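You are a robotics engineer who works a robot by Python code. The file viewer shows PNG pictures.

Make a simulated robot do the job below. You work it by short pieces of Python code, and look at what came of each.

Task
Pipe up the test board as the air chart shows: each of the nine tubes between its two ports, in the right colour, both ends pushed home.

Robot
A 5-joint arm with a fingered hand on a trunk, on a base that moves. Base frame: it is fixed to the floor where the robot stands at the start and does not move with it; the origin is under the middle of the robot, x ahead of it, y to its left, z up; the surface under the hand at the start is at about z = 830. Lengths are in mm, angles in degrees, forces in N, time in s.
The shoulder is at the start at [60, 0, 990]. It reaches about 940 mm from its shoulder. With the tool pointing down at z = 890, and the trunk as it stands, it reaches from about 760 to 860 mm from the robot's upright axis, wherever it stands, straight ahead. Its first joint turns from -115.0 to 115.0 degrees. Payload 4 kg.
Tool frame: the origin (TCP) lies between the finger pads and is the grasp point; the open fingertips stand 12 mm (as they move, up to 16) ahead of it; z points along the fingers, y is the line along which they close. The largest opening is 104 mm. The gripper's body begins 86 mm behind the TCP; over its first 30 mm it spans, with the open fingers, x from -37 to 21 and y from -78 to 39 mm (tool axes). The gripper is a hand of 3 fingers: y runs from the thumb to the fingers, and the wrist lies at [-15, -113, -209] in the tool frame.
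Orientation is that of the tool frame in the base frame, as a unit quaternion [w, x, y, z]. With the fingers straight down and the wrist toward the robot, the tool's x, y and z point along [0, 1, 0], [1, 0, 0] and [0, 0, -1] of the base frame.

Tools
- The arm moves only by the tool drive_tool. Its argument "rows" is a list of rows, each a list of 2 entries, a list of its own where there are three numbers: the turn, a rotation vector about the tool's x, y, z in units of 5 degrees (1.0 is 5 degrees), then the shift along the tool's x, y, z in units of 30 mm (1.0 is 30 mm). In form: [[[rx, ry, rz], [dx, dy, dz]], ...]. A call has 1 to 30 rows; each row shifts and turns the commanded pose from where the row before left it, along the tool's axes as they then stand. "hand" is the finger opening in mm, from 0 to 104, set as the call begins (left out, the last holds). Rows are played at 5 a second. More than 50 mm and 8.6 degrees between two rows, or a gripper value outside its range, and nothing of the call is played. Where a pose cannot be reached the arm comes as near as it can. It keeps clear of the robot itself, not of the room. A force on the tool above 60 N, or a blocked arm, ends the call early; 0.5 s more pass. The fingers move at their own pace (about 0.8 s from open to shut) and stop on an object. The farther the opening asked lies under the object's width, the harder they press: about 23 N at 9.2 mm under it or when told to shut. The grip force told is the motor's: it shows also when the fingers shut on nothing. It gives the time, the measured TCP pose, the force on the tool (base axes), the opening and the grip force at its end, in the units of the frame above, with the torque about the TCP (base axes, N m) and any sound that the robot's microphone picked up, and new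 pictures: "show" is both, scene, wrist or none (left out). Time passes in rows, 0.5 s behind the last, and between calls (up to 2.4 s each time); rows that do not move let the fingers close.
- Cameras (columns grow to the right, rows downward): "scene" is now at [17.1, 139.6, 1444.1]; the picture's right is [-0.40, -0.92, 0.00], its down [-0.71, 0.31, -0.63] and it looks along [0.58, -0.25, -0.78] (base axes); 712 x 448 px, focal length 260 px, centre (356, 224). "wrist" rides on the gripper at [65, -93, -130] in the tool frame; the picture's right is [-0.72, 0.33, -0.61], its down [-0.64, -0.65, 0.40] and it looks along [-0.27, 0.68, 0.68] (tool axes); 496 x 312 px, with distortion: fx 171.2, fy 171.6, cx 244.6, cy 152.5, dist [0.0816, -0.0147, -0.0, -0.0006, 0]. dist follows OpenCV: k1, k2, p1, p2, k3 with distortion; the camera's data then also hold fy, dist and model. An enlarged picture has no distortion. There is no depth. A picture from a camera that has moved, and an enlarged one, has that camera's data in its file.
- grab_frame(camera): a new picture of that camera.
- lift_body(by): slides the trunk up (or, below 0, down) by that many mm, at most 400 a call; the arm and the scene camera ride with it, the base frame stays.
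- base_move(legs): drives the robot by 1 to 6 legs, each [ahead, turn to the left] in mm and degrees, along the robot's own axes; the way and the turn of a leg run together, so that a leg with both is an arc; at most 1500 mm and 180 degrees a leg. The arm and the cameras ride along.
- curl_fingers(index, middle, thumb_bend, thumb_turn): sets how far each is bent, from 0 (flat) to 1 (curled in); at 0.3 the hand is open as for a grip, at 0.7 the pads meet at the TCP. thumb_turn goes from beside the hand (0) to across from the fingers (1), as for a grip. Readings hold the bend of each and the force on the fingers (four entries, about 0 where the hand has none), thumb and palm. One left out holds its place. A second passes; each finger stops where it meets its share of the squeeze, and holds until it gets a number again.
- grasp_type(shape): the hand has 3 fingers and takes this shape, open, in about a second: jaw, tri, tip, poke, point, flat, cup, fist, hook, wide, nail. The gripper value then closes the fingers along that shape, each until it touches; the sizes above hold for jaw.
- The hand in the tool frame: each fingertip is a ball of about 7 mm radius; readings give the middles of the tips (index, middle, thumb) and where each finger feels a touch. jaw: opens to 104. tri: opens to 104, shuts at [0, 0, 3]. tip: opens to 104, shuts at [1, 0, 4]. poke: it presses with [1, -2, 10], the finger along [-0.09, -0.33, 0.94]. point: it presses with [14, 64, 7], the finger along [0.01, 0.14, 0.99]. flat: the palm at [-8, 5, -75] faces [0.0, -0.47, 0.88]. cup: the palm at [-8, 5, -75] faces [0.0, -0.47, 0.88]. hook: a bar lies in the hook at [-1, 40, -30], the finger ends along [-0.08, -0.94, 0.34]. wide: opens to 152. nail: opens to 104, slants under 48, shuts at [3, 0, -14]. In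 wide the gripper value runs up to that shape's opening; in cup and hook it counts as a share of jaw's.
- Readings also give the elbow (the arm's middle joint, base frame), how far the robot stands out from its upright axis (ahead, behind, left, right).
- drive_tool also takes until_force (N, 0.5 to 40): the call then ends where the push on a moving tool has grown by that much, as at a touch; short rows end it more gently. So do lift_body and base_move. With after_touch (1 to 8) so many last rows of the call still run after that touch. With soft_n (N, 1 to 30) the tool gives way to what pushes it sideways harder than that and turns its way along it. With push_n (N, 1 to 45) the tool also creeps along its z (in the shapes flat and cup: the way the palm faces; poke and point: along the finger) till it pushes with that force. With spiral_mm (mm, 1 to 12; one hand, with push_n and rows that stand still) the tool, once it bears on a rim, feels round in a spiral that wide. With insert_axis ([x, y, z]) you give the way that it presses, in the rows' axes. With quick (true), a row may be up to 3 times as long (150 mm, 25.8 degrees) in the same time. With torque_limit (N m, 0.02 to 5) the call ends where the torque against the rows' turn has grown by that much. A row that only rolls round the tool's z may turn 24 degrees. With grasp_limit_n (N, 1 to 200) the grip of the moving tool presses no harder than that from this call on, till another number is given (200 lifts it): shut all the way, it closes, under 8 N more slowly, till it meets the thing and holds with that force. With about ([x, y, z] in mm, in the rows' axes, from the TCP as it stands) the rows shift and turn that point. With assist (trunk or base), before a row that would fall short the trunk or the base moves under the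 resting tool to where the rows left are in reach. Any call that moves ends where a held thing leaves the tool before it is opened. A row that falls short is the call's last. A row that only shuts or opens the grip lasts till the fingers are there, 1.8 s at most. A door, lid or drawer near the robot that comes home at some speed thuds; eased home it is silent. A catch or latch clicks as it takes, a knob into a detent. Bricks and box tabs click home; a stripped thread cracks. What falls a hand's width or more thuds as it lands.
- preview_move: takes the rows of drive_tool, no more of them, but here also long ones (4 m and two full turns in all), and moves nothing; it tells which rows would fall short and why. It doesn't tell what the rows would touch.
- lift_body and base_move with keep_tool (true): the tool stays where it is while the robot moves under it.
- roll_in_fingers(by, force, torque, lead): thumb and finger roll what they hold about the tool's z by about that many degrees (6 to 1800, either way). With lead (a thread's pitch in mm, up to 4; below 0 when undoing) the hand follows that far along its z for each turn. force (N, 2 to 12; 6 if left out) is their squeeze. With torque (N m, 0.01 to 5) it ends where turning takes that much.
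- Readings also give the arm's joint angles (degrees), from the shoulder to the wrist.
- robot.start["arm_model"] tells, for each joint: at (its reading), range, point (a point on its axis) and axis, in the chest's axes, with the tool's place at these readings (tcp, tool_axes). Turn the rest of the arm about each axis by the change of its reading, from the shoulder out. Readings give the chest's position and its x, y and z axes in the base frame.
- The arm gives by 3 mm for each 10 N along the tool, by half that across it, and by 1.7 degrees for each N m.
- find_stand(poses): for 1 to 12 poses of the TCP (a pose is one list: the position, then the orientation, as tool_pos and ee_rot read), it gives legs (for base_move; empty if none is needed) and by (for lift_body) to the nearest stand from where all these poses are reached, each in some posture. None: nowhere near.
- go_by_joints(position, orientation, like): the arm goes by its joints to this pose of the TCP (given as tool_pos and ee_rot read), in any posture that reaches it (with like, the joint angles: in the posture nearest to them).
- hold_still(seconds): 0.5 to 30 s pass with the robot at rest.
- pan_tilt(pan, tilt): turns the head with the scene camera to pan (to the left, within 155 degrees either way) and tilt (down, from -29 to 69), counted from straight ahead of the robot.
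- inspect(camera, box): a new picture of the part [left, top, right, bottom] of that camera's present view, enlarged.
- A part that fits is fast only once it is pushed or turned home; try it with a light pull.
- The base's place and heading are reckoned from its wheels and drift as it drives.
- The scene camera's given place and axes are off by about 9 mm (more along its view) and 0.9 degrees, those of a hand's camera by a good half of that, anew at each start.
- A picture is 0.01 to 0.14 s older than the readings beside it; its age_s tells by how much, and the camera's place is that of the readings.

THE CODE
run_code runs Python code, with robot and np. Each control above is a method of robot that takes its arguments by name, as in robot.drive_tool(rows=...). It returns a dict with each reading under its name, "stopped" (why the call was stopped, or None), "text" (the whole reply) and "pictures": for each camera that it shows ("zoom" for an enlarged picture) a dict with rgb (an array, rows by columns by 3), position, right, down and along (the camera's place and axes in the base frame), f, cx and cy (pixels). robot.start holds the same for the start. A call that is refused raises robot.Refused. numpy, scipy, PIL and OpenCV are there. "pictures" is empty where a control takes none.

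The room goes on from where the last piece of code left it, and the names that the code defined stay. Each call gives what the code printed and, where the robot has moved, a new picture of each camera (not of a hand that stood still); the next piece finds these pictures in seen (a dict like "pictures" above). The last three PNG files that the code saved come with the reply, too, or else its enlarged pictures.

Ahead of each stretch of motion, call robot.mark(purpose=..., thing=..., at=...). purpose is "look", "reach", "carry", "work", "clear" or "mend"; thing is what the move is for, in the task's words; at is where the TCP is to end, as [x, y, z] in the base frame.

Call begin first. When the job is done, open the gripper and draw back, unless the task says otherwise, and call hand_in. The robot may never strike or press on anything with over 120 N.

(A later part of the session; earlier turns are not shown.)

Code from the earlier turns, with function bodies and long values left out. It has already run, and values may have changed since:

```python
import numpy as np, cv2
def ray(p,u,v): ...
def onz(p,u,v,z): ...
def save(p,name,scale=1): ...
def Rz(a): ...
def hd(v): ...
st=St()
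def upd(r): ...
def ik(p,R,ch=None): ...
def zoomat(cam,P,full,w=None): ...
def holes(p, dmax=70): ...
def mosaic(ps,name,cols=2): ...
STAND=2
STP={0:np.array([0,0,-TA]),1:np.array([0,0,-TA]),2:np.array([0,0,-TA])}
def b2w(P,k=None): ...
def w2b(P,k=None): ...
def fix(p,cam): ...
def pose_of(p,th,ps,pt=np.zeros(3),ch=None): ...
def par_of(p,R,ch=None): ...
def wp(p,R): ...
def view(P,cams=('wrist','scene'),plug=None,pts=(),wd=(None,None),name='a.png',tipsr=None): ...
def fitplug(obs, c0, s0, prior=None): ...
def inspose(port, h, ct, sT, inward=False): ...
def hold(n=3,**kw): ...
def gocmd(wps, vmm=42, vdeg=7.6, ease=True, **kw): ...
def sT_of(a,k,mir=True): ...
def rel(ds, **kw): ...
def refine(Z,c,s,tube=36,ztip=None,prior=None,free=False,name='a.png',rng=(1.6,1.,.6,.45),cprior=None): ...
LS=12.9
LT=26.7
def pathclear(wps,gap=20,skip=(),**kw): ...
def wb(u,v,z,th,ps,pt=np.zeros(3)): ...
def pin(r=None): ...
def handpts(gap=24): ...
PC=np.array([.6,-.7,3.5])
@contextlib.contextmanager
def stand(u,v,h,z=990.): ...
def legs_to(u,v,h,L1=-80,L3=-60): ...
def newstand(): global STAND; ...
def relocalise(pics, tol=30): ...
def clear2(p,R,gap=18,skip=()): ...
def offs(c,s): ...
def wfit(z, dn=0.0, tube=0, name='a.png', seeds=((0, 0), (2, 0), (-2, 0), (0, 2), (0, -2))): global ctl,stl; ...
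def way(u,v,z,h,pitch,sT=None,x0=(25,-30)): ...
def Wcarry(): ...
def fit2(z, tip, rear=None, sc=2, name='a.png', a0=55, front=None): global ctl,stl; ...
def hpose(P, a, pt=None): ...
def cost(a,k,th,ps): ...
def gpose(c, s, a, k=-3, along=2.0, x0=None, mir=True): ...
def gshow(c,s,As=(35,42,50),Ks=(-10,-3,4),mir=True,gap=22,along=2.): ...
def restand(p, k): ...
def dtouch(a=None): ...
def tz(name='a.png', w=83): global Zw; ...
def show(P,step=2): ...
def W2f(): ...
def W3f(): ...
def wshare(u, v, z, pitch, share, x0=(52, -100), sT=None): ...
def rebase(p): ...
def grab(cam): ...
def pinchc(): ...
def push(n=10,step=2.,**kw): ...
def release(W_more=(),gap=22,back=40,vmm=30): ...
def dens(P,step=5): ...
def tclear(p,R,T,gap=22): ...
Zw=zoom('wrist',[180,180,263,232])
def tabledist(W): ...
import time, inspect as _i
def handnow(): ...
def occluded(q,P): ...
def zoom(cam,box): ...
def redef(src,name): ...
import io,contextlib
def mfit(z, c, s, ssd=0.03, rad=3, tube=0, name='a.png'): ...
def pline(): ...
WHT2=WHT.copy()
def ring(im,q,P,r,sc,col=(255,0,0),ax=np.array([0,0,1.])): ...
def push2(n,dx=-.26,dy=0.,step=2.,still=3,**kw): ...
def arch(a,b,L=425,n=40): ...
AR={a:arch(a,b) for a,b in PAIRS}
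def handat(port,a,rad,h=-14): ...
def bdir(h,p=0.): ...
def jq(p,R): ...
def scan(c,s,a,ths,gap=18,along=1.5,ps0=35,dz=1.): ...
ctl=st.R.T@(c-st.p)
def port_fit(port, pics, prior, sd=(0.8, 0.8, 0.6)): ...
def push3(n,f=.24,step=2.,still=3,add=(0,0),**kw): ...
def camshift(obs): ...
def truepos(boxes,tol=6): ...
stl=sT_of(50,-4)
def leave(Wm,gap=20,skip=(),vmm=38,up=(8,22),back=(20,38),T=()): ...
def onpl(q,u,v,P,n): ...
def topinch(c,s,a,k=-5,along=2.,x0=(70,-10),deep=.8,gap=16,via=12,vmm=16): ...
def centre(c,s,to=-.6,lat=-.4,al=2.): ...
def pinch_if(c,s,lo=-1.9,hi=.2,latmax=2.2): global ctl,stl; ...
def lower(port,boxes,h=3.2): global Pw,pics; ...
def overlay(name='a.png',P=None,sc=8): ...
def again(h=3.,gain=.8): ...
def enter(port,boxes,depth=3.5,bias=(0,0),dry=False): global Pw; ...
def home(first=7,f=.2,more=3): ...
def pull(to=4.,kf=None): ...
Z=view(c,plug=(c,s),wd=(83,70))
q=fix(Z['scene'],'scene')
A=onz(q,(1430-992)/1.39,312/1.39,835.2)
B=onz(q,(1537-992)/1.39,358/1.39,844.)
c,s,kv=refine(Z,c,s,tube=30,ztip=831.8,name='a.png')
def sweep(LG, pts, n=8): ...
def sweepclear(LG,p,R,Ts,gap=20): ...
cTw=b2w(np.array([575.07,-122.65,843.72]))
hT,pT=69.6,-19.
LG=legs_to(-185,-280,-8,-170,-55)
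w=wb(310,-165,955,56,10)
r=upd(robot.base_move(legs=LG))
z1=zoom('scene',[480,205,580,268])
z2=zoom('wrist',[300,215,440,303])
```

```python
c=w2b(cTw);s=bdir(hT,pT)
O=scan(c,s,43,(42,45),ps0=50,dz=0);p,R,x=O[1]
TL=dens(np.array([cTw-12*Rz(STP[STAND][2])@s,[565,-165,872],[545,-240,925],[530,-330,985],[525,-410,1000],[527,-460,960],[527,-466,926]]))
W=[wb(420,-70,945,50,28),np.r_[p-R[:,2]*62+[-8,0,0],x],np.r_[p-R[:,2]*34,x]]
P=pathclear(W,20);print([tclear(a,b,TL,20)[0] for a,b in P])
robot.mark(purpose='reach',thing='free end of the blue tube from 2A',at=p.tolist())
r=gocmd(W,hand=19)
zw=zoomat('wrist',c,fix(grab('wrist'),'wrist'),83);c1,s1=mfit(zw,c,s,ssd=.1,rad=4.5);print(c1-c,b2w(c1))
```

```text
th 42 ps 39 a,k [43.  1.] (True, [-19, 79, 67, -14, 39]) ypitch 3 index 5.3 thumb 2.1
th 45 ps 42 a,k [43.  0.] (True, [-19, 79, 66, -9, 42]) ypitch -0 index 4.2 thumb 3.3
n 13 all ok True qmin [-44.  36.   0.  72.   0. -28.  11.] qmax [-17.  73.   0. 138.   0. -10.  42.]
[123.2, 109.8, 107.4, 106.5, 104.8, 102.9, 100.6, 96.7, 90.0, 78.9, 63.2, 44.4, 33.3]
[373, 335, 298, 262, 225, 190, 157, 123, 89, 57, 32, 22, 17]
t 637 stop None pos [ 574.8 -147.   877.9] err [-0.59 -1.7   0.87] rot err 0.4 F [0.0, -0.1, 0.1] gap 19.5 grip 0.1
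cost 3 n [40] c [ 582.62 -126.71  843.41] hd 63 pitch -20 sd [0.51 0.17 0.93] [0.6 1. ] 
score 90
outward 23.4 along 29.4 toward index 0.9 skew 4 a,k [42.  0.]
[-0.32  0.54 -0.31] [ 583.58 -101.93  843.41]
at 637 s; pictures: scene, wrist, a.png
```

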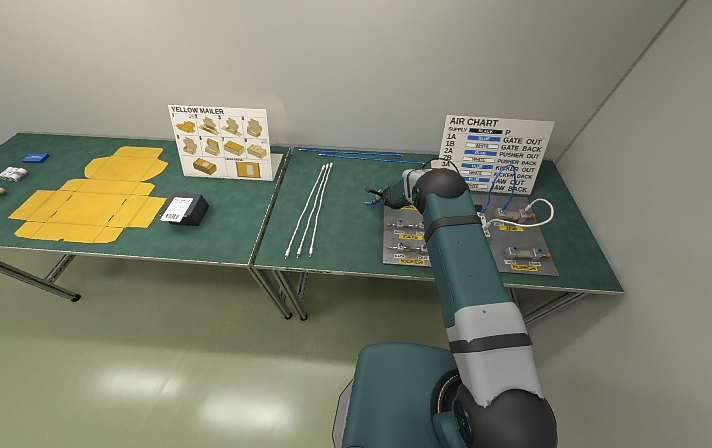

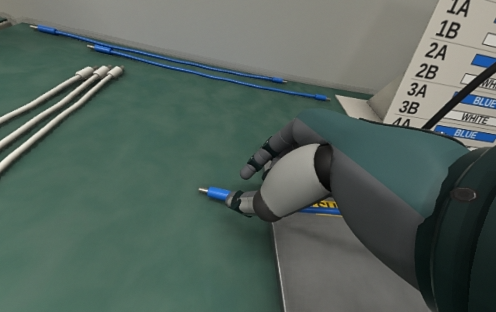

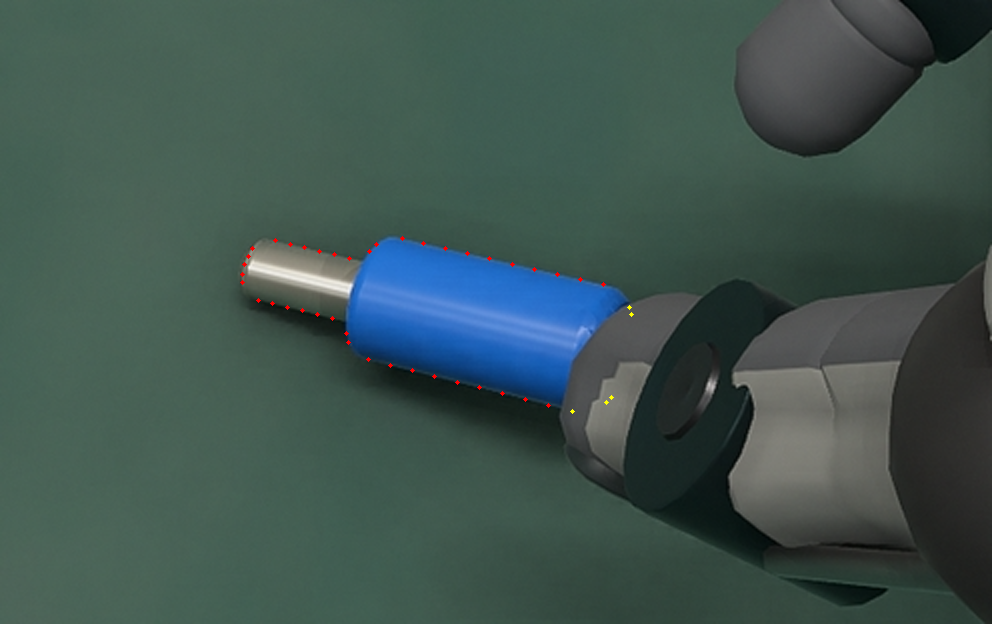

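```python
def quiet(f,*a,**k):
    with contextlib.redirect_stdout(io.StringIO()): return f(*a,**k)
def marker(c,s):
    # offset of the plug's axis from the pinch mark in the hand camera's picture (mm, + is down) 
    q=fix(Zw,'wrist');P=st.p+st.R@np.array([.95,-1.4,3.25]);v=P-q['position'];v/=np.linalg.norm(v);m=np.cross(v,s);m/=np.linalg.norm(m);m*=np.sign(m@q['down']);return (c-P)@m
def autopinch(p,R,x,c,s,gap=16,via=12,tries=3,al=2.):
    e=st.p-st.cmd[0] if st.cmd is not None else np.zeros(3)
    gocmd(([np.r_[p-R[:,2]*via-.5*e,x]] if via else [])+[np.r_[p-.5*e,x]],vmm=16,vdeg=4,hand=gap);hold(1);CS=[]
    for i in range(tries):
        tz('b.png');c2,s2=quiet(mfit,Zw,c,s,ssd=.02,name=None);d,n_=quiet(offs,c2,s2);u=pline();lat=(c2-pinchc())@u;m=marker(c2,s2)
        print('try',i,'outward %.1f index %.1f along %.1f mark %.1f'%(d,lat,(c2-pinchc())@s2,m),st.r['finger forces']);c,s=c2,s2
        if -.9<=d<=.6 and abs(lat)<1.4 and -1.1<m<.6: break
        if i==tries-1 or max(st.r['finger forces'])>1.5: print('not closed');return c,s,False
        mv=.85*((d+.15)*n_+(lat+.1)*u)+.5*((c-pinchc())@s-al)*s;quiet(rel,[mv,[0,0,0],[0,0,0]])
    pinch_if(c,s,lo=-2,hi=2);return c,s,min(st.r['finger forces'][0],st.r['finger forces'][4])>10.6
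c,s=c1,s1;p,R,x=scan(c,s,42,(47,),ps0=45,dz=0,along=2.)[0]
c,s,ok=autopinch(p,R,x,c,s);print(ok)
```

```text
th 47 ps 43 a,k [42.  1.] (True, [-19, 79, 65, -6, 43]) ypitch -3 index 3.4 thumb 3.9
t 639 stop None pos [ 581.9 -130.8  848.8] err [ 0.05 -0.95  2.36] rot err 0.2 F [0.1, 0.3, 0.2] gap 14.9 grip 0.1
t 640 None gap 14.9 grip 0.1 [0.0, 0.0, 0.0, 0.1, 0.0, 0.0] [[-0.1, 15.2, 3.4], [-9.1, -4.0, -49.1], [0.0, -15.8, 3.2]] None [-0.04, -0.11, 0.41]
try 0 outward 0.4 index -1.9 along 3.0 mark 1.7 [0.0, 0.0, 0.0, 0.1, 0.0, 0.0]
try 1 outward 0.1 index 0.0 along 2.7 mark -0.1 [0.0, 0.0, 0.0, 0.1, 0.0, 0.0]
t 642 None gap 6.5 grip 11.6 [10.7, 0.0, 0.0, 0.0, 10.6, 0.0] [[1.0, 10.8, 3.9], [-7.1, -2.6, -55.4], [-0.5, -9.8, 3.0]] [[0.9, 6.3, 4.1], None, [-0.3, -5.2, 2.9]] [-0.06, -0.1, 0.03]
dtouch 1.4
cost 4 n [34] c [ 582.78 -125.67  843.4 ] hd 67 pitch -20 sd [0.32 0.16 0.54] [0.7 1. ] 
outward -0.0 along 2.3 toward index -0.1 skew 3 a,k [42. -2.]
False
at 642 s; pictures: scene, wrist, b.png
```

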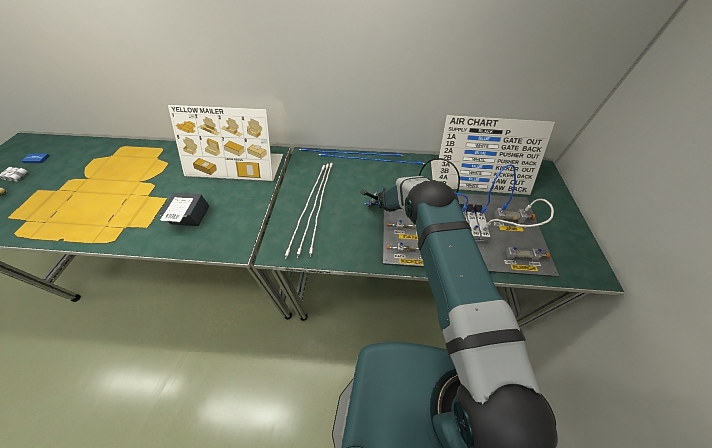

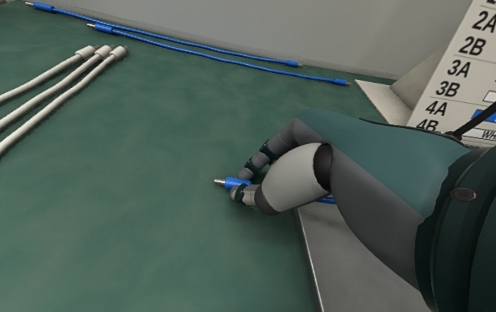

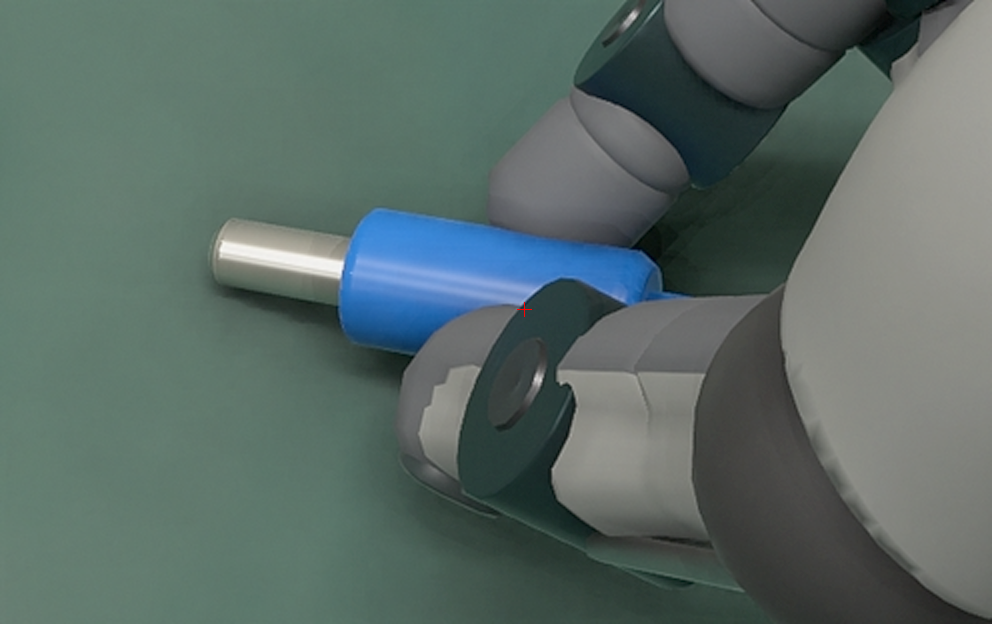

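```python
W=[way(568,-125,895,76,-30,x0=(45,35)),way(470,-215,975,100,-52,x0=(45,0)),way(335,-365,985,150,-68,x0=(50,-35)),way(305,-510,975,192,-76,x0=(48,-55))]
p,R=inspose('PO',26,ctl,stl);W.append(wp(p,R));print([w[3:].round() for w in W])
P=pathclear(W,12,vmm=34,vdeg=5.5);show(P,3);print([tclear(a,b,WHT2,12)[0] for a,b in P[-10:]])
if all(ik(*a)[2] for a in P):
    robot.mark(purpose='carry',thing='blue tube end to PUSHER OUT',at=p.tolist())
    r=gocmd(W,vmm=34,vdeg=5.5);pin();tz('b.png');wfit(Zw,name=None)
    save(zoom('scene',[400,140,580,283]),'a.png',2)
```

```text
[array([75., 50.]), array([50., -6.]), array([ 56., -45.]), array([ 47., -65.]), array([ 35., -55.])]
n 33 all ok True qmin [-19.  33.   0.  42.   0. -38. -65.] qmax [ 25.  81.   0. 132.   0.  43.  50.]
[6.2, 11.4, 17.0, 23.2, 31.1, 47.5, 62.8, 70.8, 76.3, 82.9, 84.5, 82.9, 79.5, 77.1, 76.1, 76.9, 79.7, 83.8, 90.6, 88.3, 86.0, 84.9, 91.2, 103.7, 120.4, 126.2, 123.6, 120.7, 106.5, 78.6, 57.4, 50.3, 47.9]
   [ 583. -106.  850.] True [-19.  78.  63.  -2.  44.] tube dir -109 pitch -21  y-share 0.99 6.2
   [ 578. -113.  871.] True [-18.  79.  51.  25.  49.] tube dir -107 pitch -26  y-share 0.93 23.2
   [ 556. -138.  915.] True [-17.  72.  56.  34.  46.] tube dir -102 pitch -30  y-share 0.88 62.8
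   [ 533. -158.  941.] True [-16.  61.  75.  17.  31.] tube dir -96 pitch -33  y-share 0.95 82.9
   [ 511. -177.  958.] True [-15.  54.  89.   3.  16.] tube dir -90 pitch -39  y-share 0.99 79.5
   [ 483. -203.  972.] True [-14.  48. 101.  -8.  -0.] tube dir -83 pitch -48  y-share 1.00 76.9
   [ 430. -251.  980.] True [-11.  41. 113. -13. -18.] tube dir -68 pitch -59  y-share 1.00 90.6
   [ 360. -323.  984.] True [ -4.  35. 125. -14. -36.] tube dir -43 pitch -66  y-share 0.92 84.9
   [ 318. -414.  983.] True [  6.  33. 131. -20. -54.] tube dir -15 pitch -71  y-share 0.67 120.4
   [ 305. -513.  975.] True [ 17.  38. 131. -32. -65.] tube dir 12 pitch -76  y-share 0.18 120.7
   [ 351. -599.  957.] True [ 24.  48. 117. -37. -59.] tube dir 21 pitch -85  y-share -0.15 57.4
   [ 376. -623.  949.] True [ 25.  52. 111. -38. -55.] tube dir -52 pitch -90  y-share 0.87 47.9
[191, 172, 155, 138, 121, 97, 70, 46, 31, 23]
t 650 stop None pos [ 334.  -629.6  950.5] err [ 0.63 -0.89  1.18] rot err 0.2 F [0.3, -0.1, -0.2] gap 8.9 grip 4.9
t 649.7 F 4.7 4.5 tips [ 1.2 10.5  4.1] [  0.3 -11.1   3. ] dist 21.6 axis pt [-1.45  0.55  2.72] bias [-2.29  0.   -0.96]
cost 4 n [14] c [ 333.44 -631.04  946.57] hd 110 pitch -76 sd [0.43 0.5  0.25] [1.8 2.4] 
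outward -0.0 along 0.8 toward index 0.1 skew -2 a,k [55. -6.]
at 652 s; pictures: scene, wrist, b.png, a.png
```

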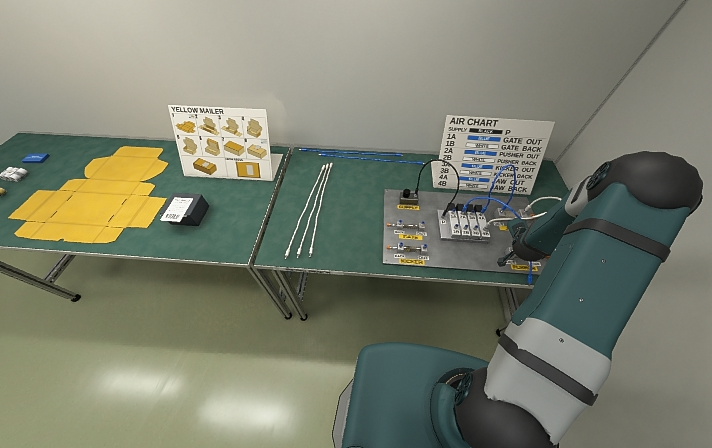

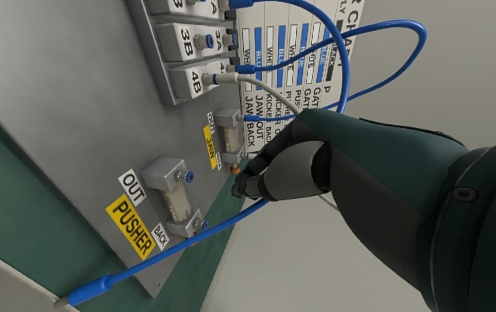

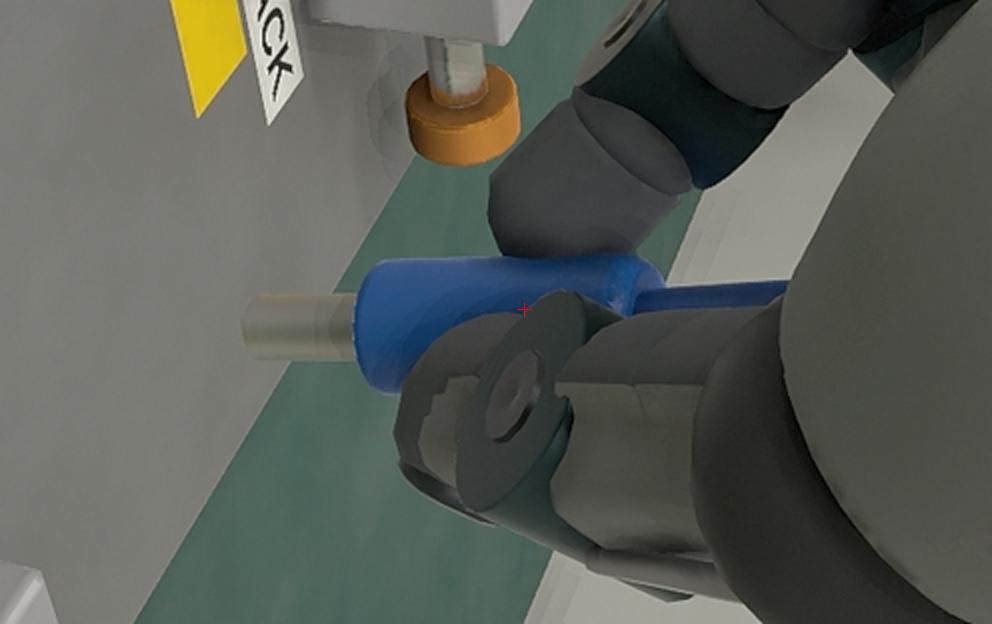

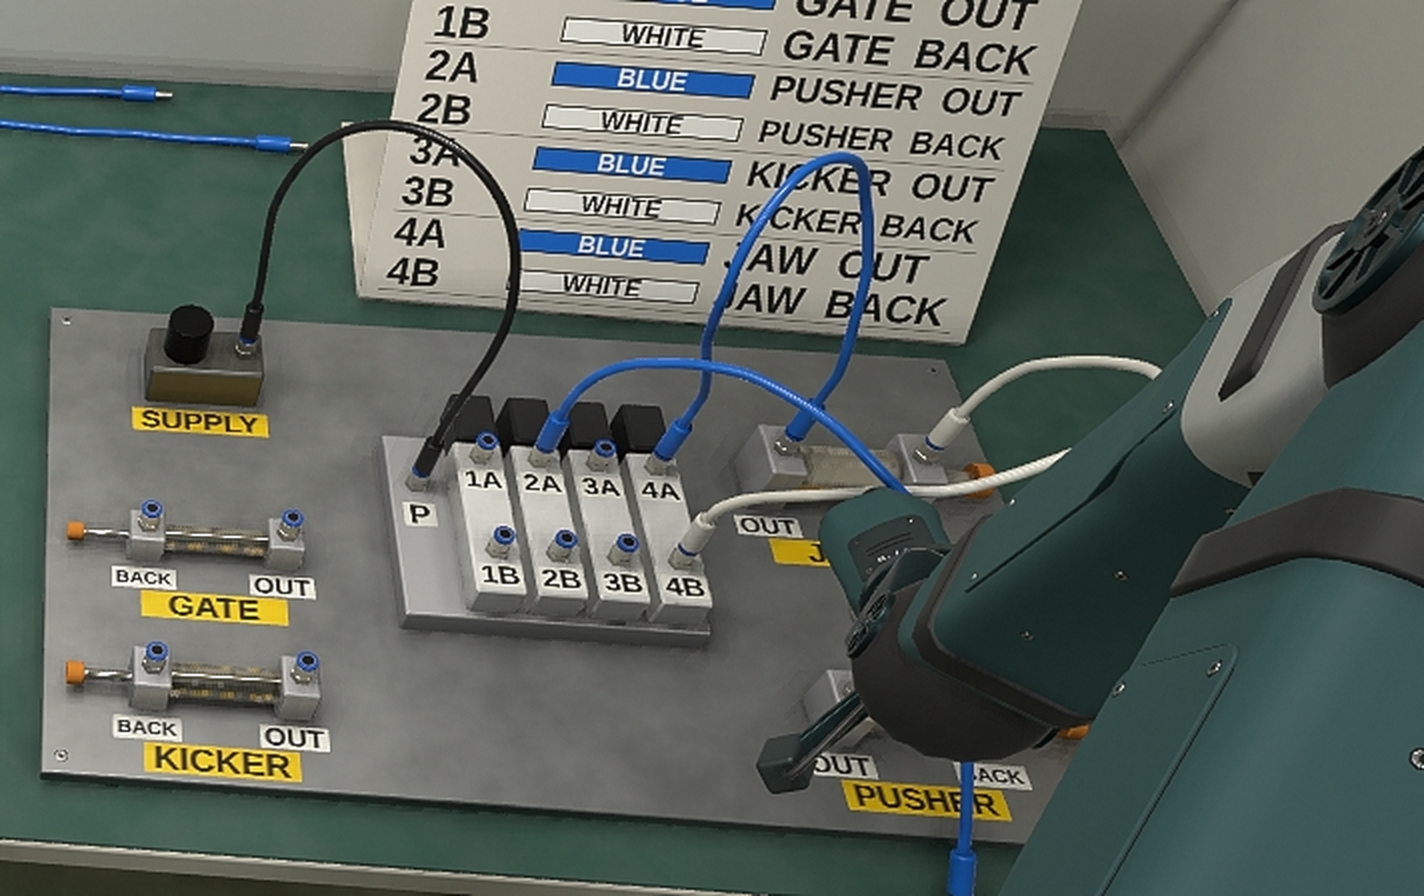

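```python
print(st.r['finger forces'],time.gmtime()[3:5])
zs=zoom('scene',[490,240,570,290]);zw=zoom('wrist',[30,230,160,312])
mosaic([cv2.resize(zw['rgb'],None,fx=2,fy=2,interpolation=cv2.INTER_CUBIC),cv2.resize(zs['rgb'],None,fx=1.39,fy=1.39,interpolation=cv2.INTER_CUBIC)],'a.png')
```

```text
[4.7, 0.0, 0.0, 0.1, 4.5, 0.0] (9, 15)
at 654 s; pictures: a.png
```

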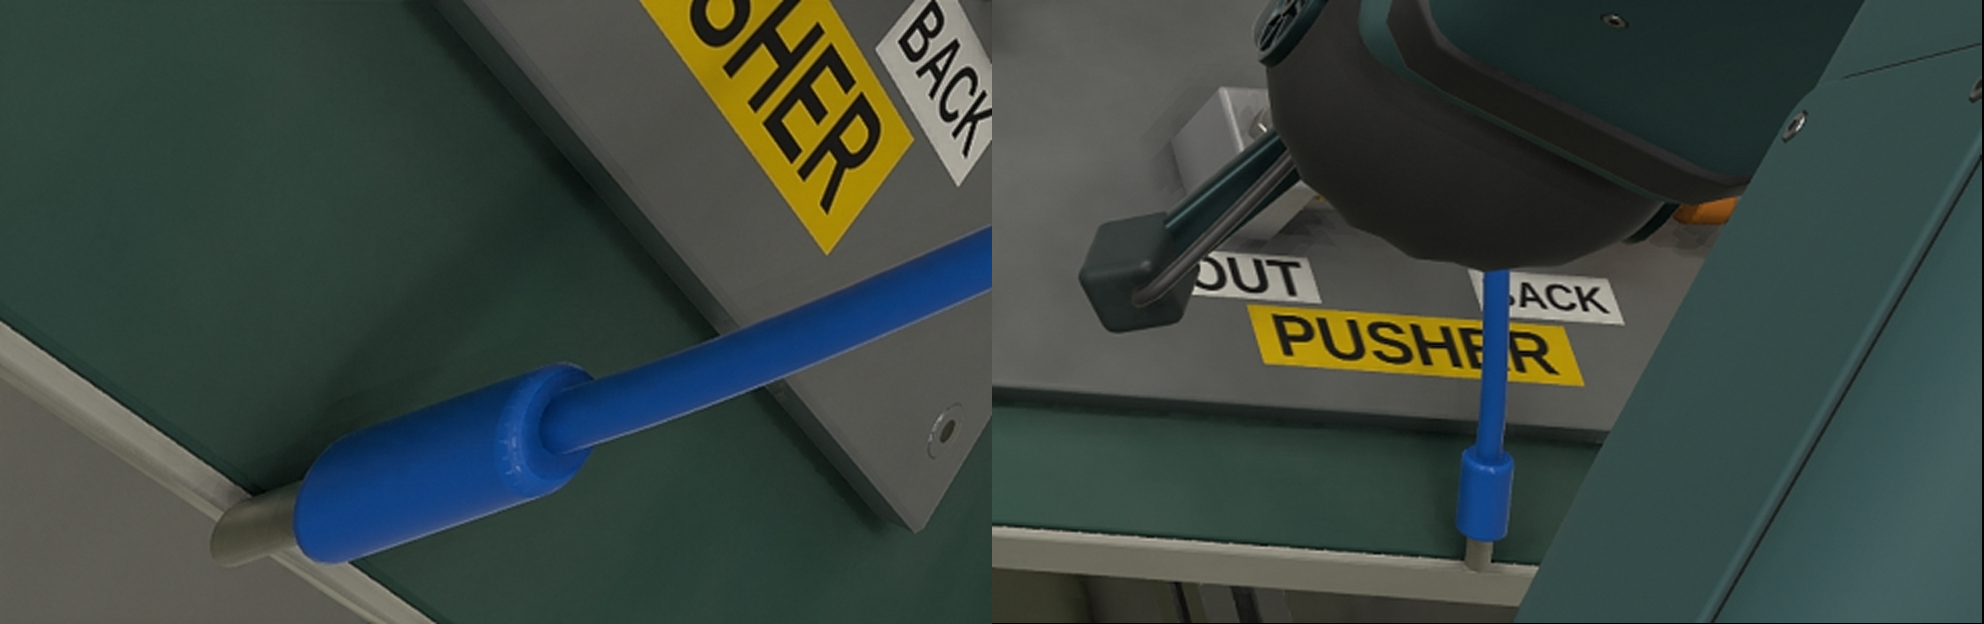

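```python
obs=[(zw,'wrist',LT-.5,222/2,540/2,.4),(zw,'wrist',-LS,556/2,425/2,.4),(zs,'scene',LT-.5,(1478-992)/1.39,566/1.39,.6),(zs,'scene',-LS,(1489-992)/1.39,461/1.39,.6)]
c,s=fitplug(obs,w2b(np.array([280,-690,850.])),bdir(200,-45));print(b2w(c),hd(s)+STP[STAND][2],np.degrees(np.arcsin(s[2])))
c,s,kv=refine({'wrist':zw,'scene':zs},c,s,tube=30,name='a.png');print(b2w(c),hd(s)+STP[STAND][2],b2w(c+LT*s))
for a in (42,50,58):
    for k in (-10,-3,5):
        for p,R,x in gpose(c,s,a,k,2.):
            if -20<x[0]<150: print(a,k,x.round(),jq(p,R),'ypitch %.0f'%np.degrees(np.arcsin(R[2,1])),clear2(p,R,16))
```

```text
fit cost 4.3
[ 275.34 -664.74  853.1 ] -151.40446083541067 -59.92080286762073
cost 30 n [64, 63] c [ 230.09 -662.82  853.72] hd -155 pitch -60 sd [0.04 0.11 0.21] [0.2 0.1] 
[ 275.97 -665.01  853.72] -150.0608591379776 [ 264.5  -671.62  830.54]
42 -10 [ 44. -81.] (True, [32, 62, 111, -39, -81]) ypitch -19 (3.0, 7.1, [2.0, 32.0, -15.0])
42 -3 [ 51. -88.] (True, [32, 61, 109, -29, -88]) ypitch -27 (1.4, 3.4, [2.0, 32.0, -15.0])
42 5 [ 58. -98.] (True, [32, 60, 106, -18, -98]) ypitch -35 (1.5, 0.9, [2.0, 36.0, -23.0])
42 5 [143. 158.] (False, [36, 101, 12, 119, 158]) ypitch 13 (7.2, 17.4, [0.0, -21.0, -13.0])
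50 -10 [ 38. -86.] (True, [32, 65, 113, -49, -86]) ypitch -19 (2.6, 5.1, [2.0, 32.0, -15.0])
50 -3 [ 44. -93.] (True, [32, 63, 111, -40, -93]) ypitch -27 (0.8, 1.6, [2.0, 32.0, -15.0])
50 5 [  51. -102.] (True, [32, 61, 110, -30, -102]) ypitch -35 (1.4, -1.0, [2.0, 36.0, -23.0])
50 5 [149. 148.] (False, [37, 102, 12, 125, 148]) ypitch 16 (6.7, 14.9, [0.0, -21.0, -13.0])
58 -10 [ 32. -91.] (True, [32, 68, 113, -59, -91]) ypitch -19 (1.9, 2.9, [2.0, 32.0, -15.0])
58 -3 [ 38. -97.] (True, [32, 66, 113, -51, -97]) ypitch -27 (0.2, -0.7, [2.0, 36.0, -23.0])
58 5 [  44. -105.] (True, [32, 64, 112, -42, -105]) ypitch -35 (1.2, -3.3, [3.0, 41.0, -31.0])
at 654 s; pictures: a.png
```

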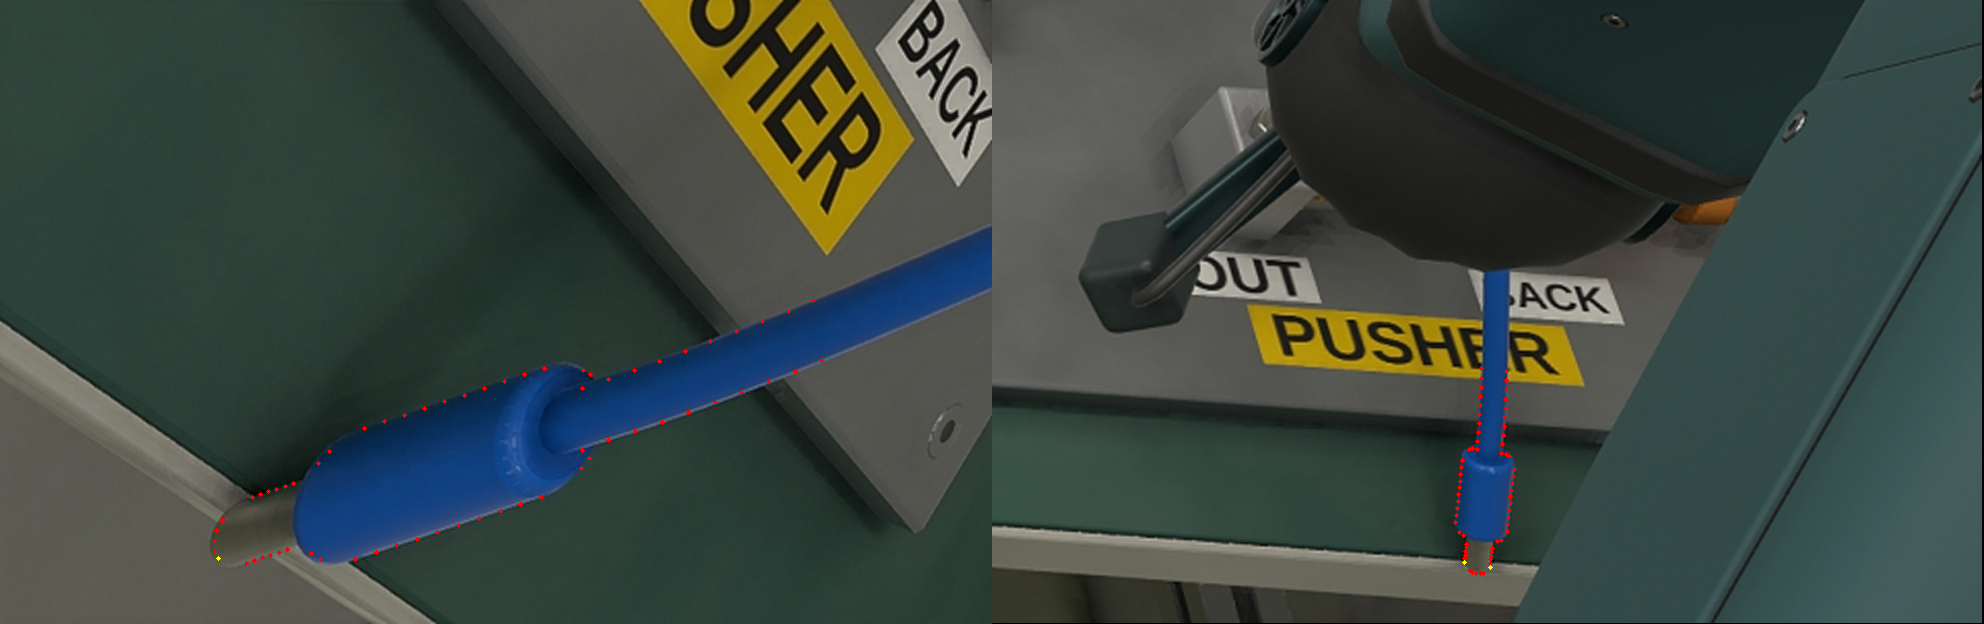

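```python
p,R,x=gpose(c,s,46,-9,2.5,x0=(44,-85))[0];th,ps=par_of(st.p,st.R)
W=[np.r_[st.p-st.R[:,2]*30+bdir(180)*12,th,ps-4],wb(310,-590,935,40,-74),np.r_[p-R[:,2]*40+bdir(180)*3,x]]
P=pathclear(W,20,vmm=30)
robot.mark(purpose='mend',thing='free end of the blue tube from 2A, which slipped out',at=p.tolist())
r=gocmd(W,vmm=30,hand=19)
Z=view(c,plug=(c,s),wd=(100,70))
```

```text
n 8 all ok True qmin [ 23.  47.   0. 113.   0. -45. -84.] qmax [ 30.  59.   0. 123.   0. -38. -56.]
[61.0, 71.4, 62.3, 58.7, 60.0, 44.6, 31.1, 25.6]
t 656 stop None pos [ 227.7 -626.   882.6] err [-2.22  0.86  1.17] rot err 0.2 F [-0.1, 0.7, 0.3] gap 16.9 grip 0.1
at 656 s; pictures: scene, wrist, a.png
```

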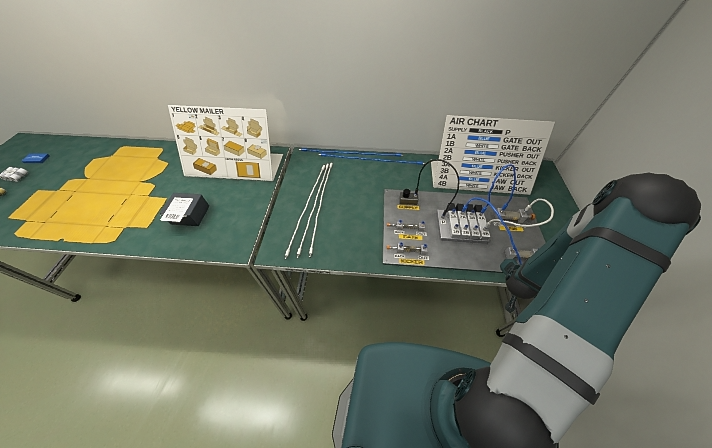

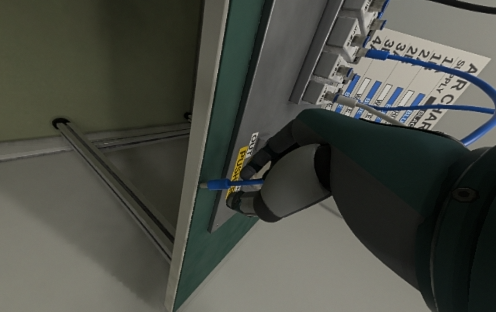

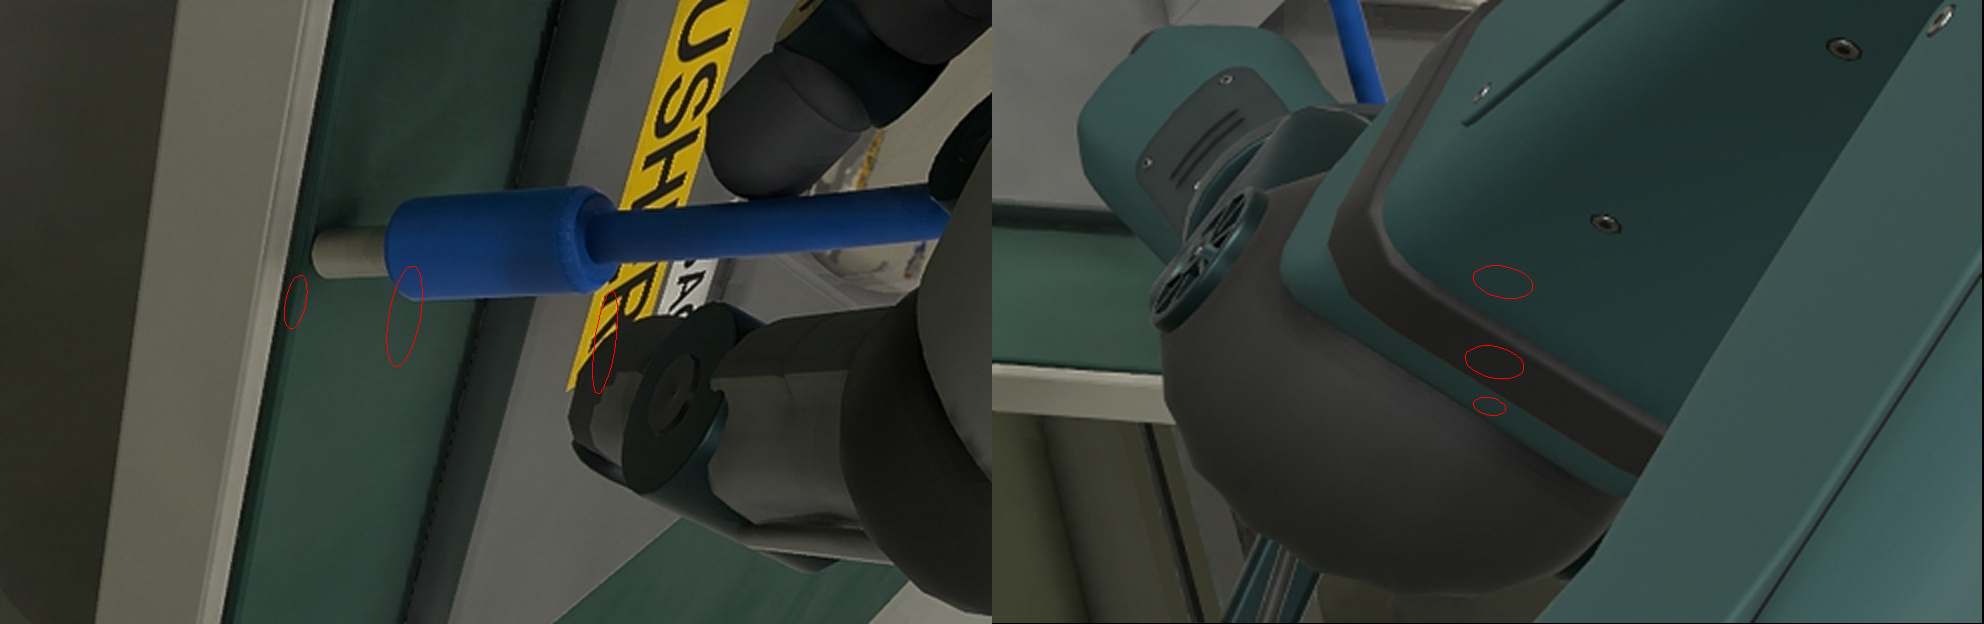

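```python
zw=Z['wrist'];q=fix(zw,'wrist');A=onz(q,322/2,253/2,833.5);print(b2w(A))
o,d=ray(q,594/2,237/2);t=(A-o)@d;h=np.sqrt(max(39.1**2-np.linalg.norm(o+t*d-A)**2,0))
for sg in (-1,):
    B=o+(t+sg*h)*d;s1=(A-B)/np.linalg.norm(A-B);c1=A-(LT-.5)*s1;print(b2w(c1),hd(s1)+STP[STAND][2],np.degrees(np.arcsin(s1[2])))
c,s,kv=refine({'wrist':zw},c1,s1,tube=30,name='a.png');print(b2w(c),hd(s)+STP[STAND][2],b2w(c+LT*s));offs(c,s)
for a in (36,42,50):
    for k in (-20,-14,-7):
        for p,R,x in gpose(c,s,a,k,3.):
            if -20<x[0]<120: print(a,k,x.round(),jq(p,R),'ypitch %.0f'%np.degrees(np.arcsin(R[2,1])),clear2(p,R,15))
```

```text
[ 264.41 -661.7   833.5 ]
[ 268.8  -647.19  854.87] -106.82248172307074 -54.63651010720453
cost 9 n [64] c [ 227.24 -647.14  853.79] hd -113 pitch -55 sd [0.6  0.69 0.46] [0.7 0.1] 
[ 271.84 -649.61  853.79] -108.8096820689734 [ 266.87 -664.2   831.99]
outward 3.8 along 31.3 toward index 6.4 skew -2 a,k [25. -4.]
36 -20 [ 15. -73.] (True, [31, 77, 113, -85, -73]) ypitch 4 (12.0, 15.5, [2.0, 31.0, -15.0])
36 -14 [ 22. -79.] (True, [31, 73, 115, -76, -79]) ypitch -5 (9.3, 11.5, [2.0, 31.0, -15.0])
36 -7 [ 30. -87.] (True, [31, 69, 116, -65, -87]) ypitch -15 (6.3, 6.7, [2.0, 31.0, -15.0])
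42 -20 [ 11. -78.] (True, [31, 80, 111, -90, -78]) ypitch 3 (11.3, 13.4, [2.0, 31.0, -15.0])
42 -14 [ 18. -83.] (True, [31, 77, 113, -82, -83]) ypitch -5 (8.7, 9.5, [2.0, 31.0, -15.0])
42 -7 [ 25. -90.] (True, [31, 73, 115, -72, -90]) ypitch -15 (5.6, 4.5, [2.0, 36.0, -23.0])
50 -20 [  6. -83.] (True, [31, 85, 108, -96, -83]) ypitch 2 (10.3, 10.3, [2.0, 36.0, -23.0])
50 -14 [ 12. -88.] (True, [31, 81, 110, -90, -88]) ypitch -6 (7.5, 6.1, [2.0, 36.0, -23.0])
50 -7 [ 18. -95.] (True, [31, 77, 113, -82, -95]) ypitch -15 (4.7, 0.8, [3.0, 41.0, -31.0])
at 656 s; pictures: a.png
```

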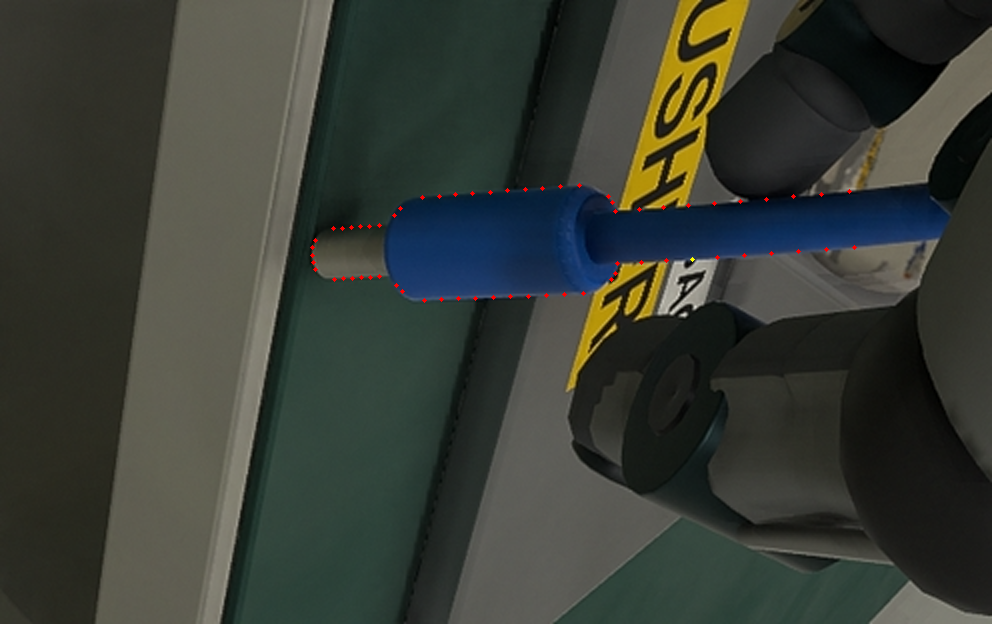

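```python
p,R,x=gpose(c,s,34,-7,2.5,x0=(30,-85))[0];print(x)
r=gocmd([np.r_[p-R[:,2]*13,x]],vmm=14,vdeg=4);hold(1)
tz('b.png');c1,s1=mfit(Zw,c,s,ssd=.1,rad=6,tube=14);print(c1-c,b2w(c1),hd(s1)+STP[STAND][2])
```

```text
[ 30.94 -85.26]
t 658 stop None pos [ 228.4 -630.7  865.3] err [0.99 0.56 1.65] rot err 0.3 F [0.0, 0.3, 0.1] gap 16.9 grip 0.2
t 658 None gap 16.9 grip 0.1 [0.1, 0.0, 0.0, 0.0, 0.1, 0.0] [[-0.1, 15.7, 4.5], [-8.4, -4.2, -47.1], [0.3, -19.0, 3.2]] None [-0.48, -0.01, 0.19]
cost 8 n [65] c [ 230.05 -645.4   851.14] hd -112 pitch -47 sd [0.58 0.61 0.19] [0.9 0.2] 
score 123
outward 2.8 along 15.6 toward index 3.9 skew -10 a,k [ 28. -12.]
[ 2.81  1.73 -2.66] [ 274.5  -647.66  851.14] -107.7222494268395
at 658 s; pictures: scene, wrist, b.png, a.png
```

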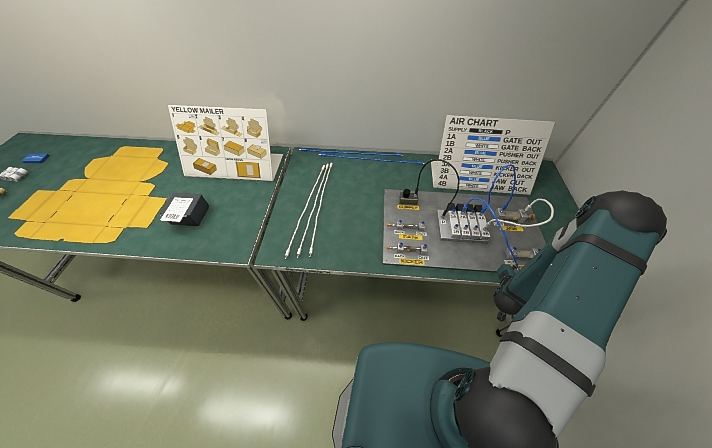

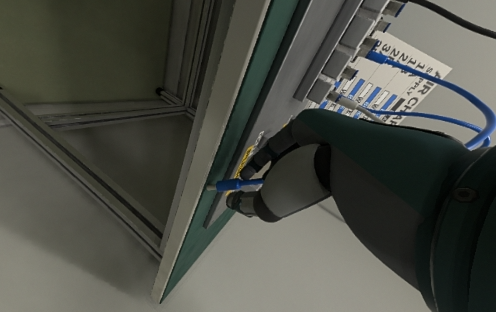

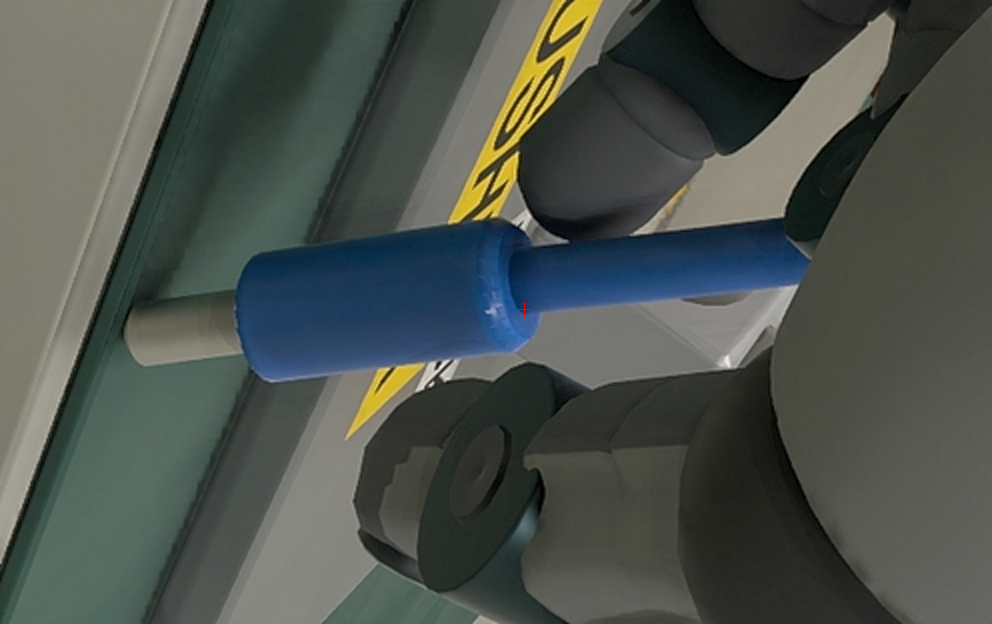

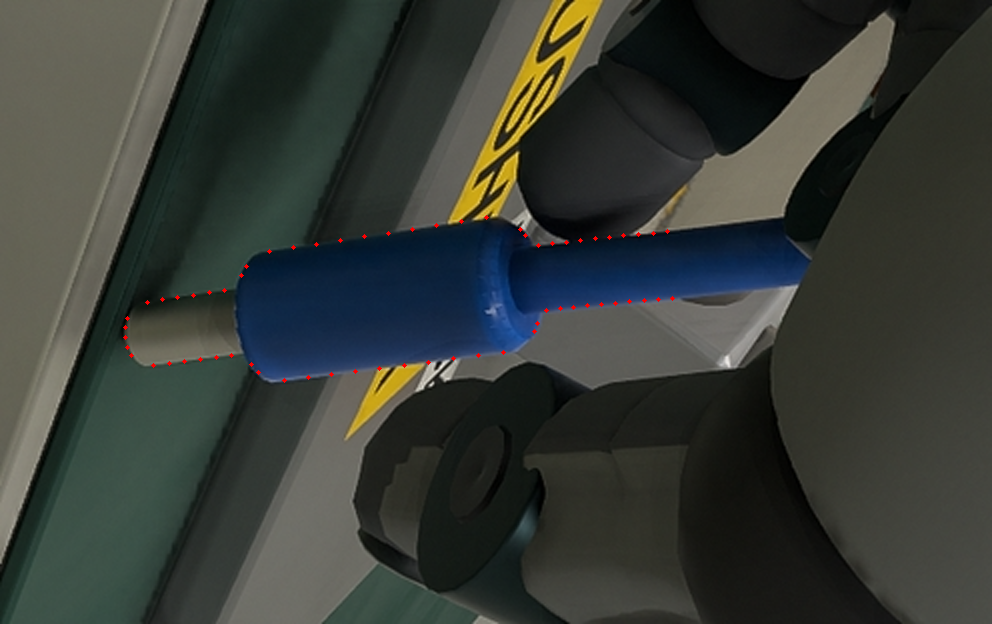

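```python
print(st.p,st.cmd,par_of(st.p,st.R),c1,s1)
g=grab('scene');save(g,'s.png',2)
g=grab('wrist');save(g,'w.png',2)
```

```text
        with contextlib.redirect_stdout(io.StringIO()): c,s,kv=refine({'wrist':z},c0+dd*.4+s0*(dd@s0)*.6,s1,tube=tube,prior=pc,uprior=pline(),name=None,rng=(1.3,.8,.45))
        sc=edgescore(z,c,s,tube,'wrist')
        if best is None or sc>best[0]: best=(sc,c,s)
    c,s,kv=refine({'wrist':z},best[1],best[2],tube=tube,prior=pc,uprior=pline(),name=name,rng=(.45,))
    ctl=st.R.T@(c-st.p);stl=st.R.T@s;offs(c,s);return c,s

[ 228.3 -630.6  865.3] (array([ 227.41, -631.26,  863.65]), array([[-0.33,  0.94,  0.09],
       [ 0.4 ,  0.22, -0.89],
       [-0.85, -0.25, -0.45]])) (np.float64(30.8400682156049), np.float64(-85.34144680491247)) [ 230.05 -645.4   851.14] [-0.26 -0.63 -0.73]
at 660 s; pictures: s.png, w.png
```

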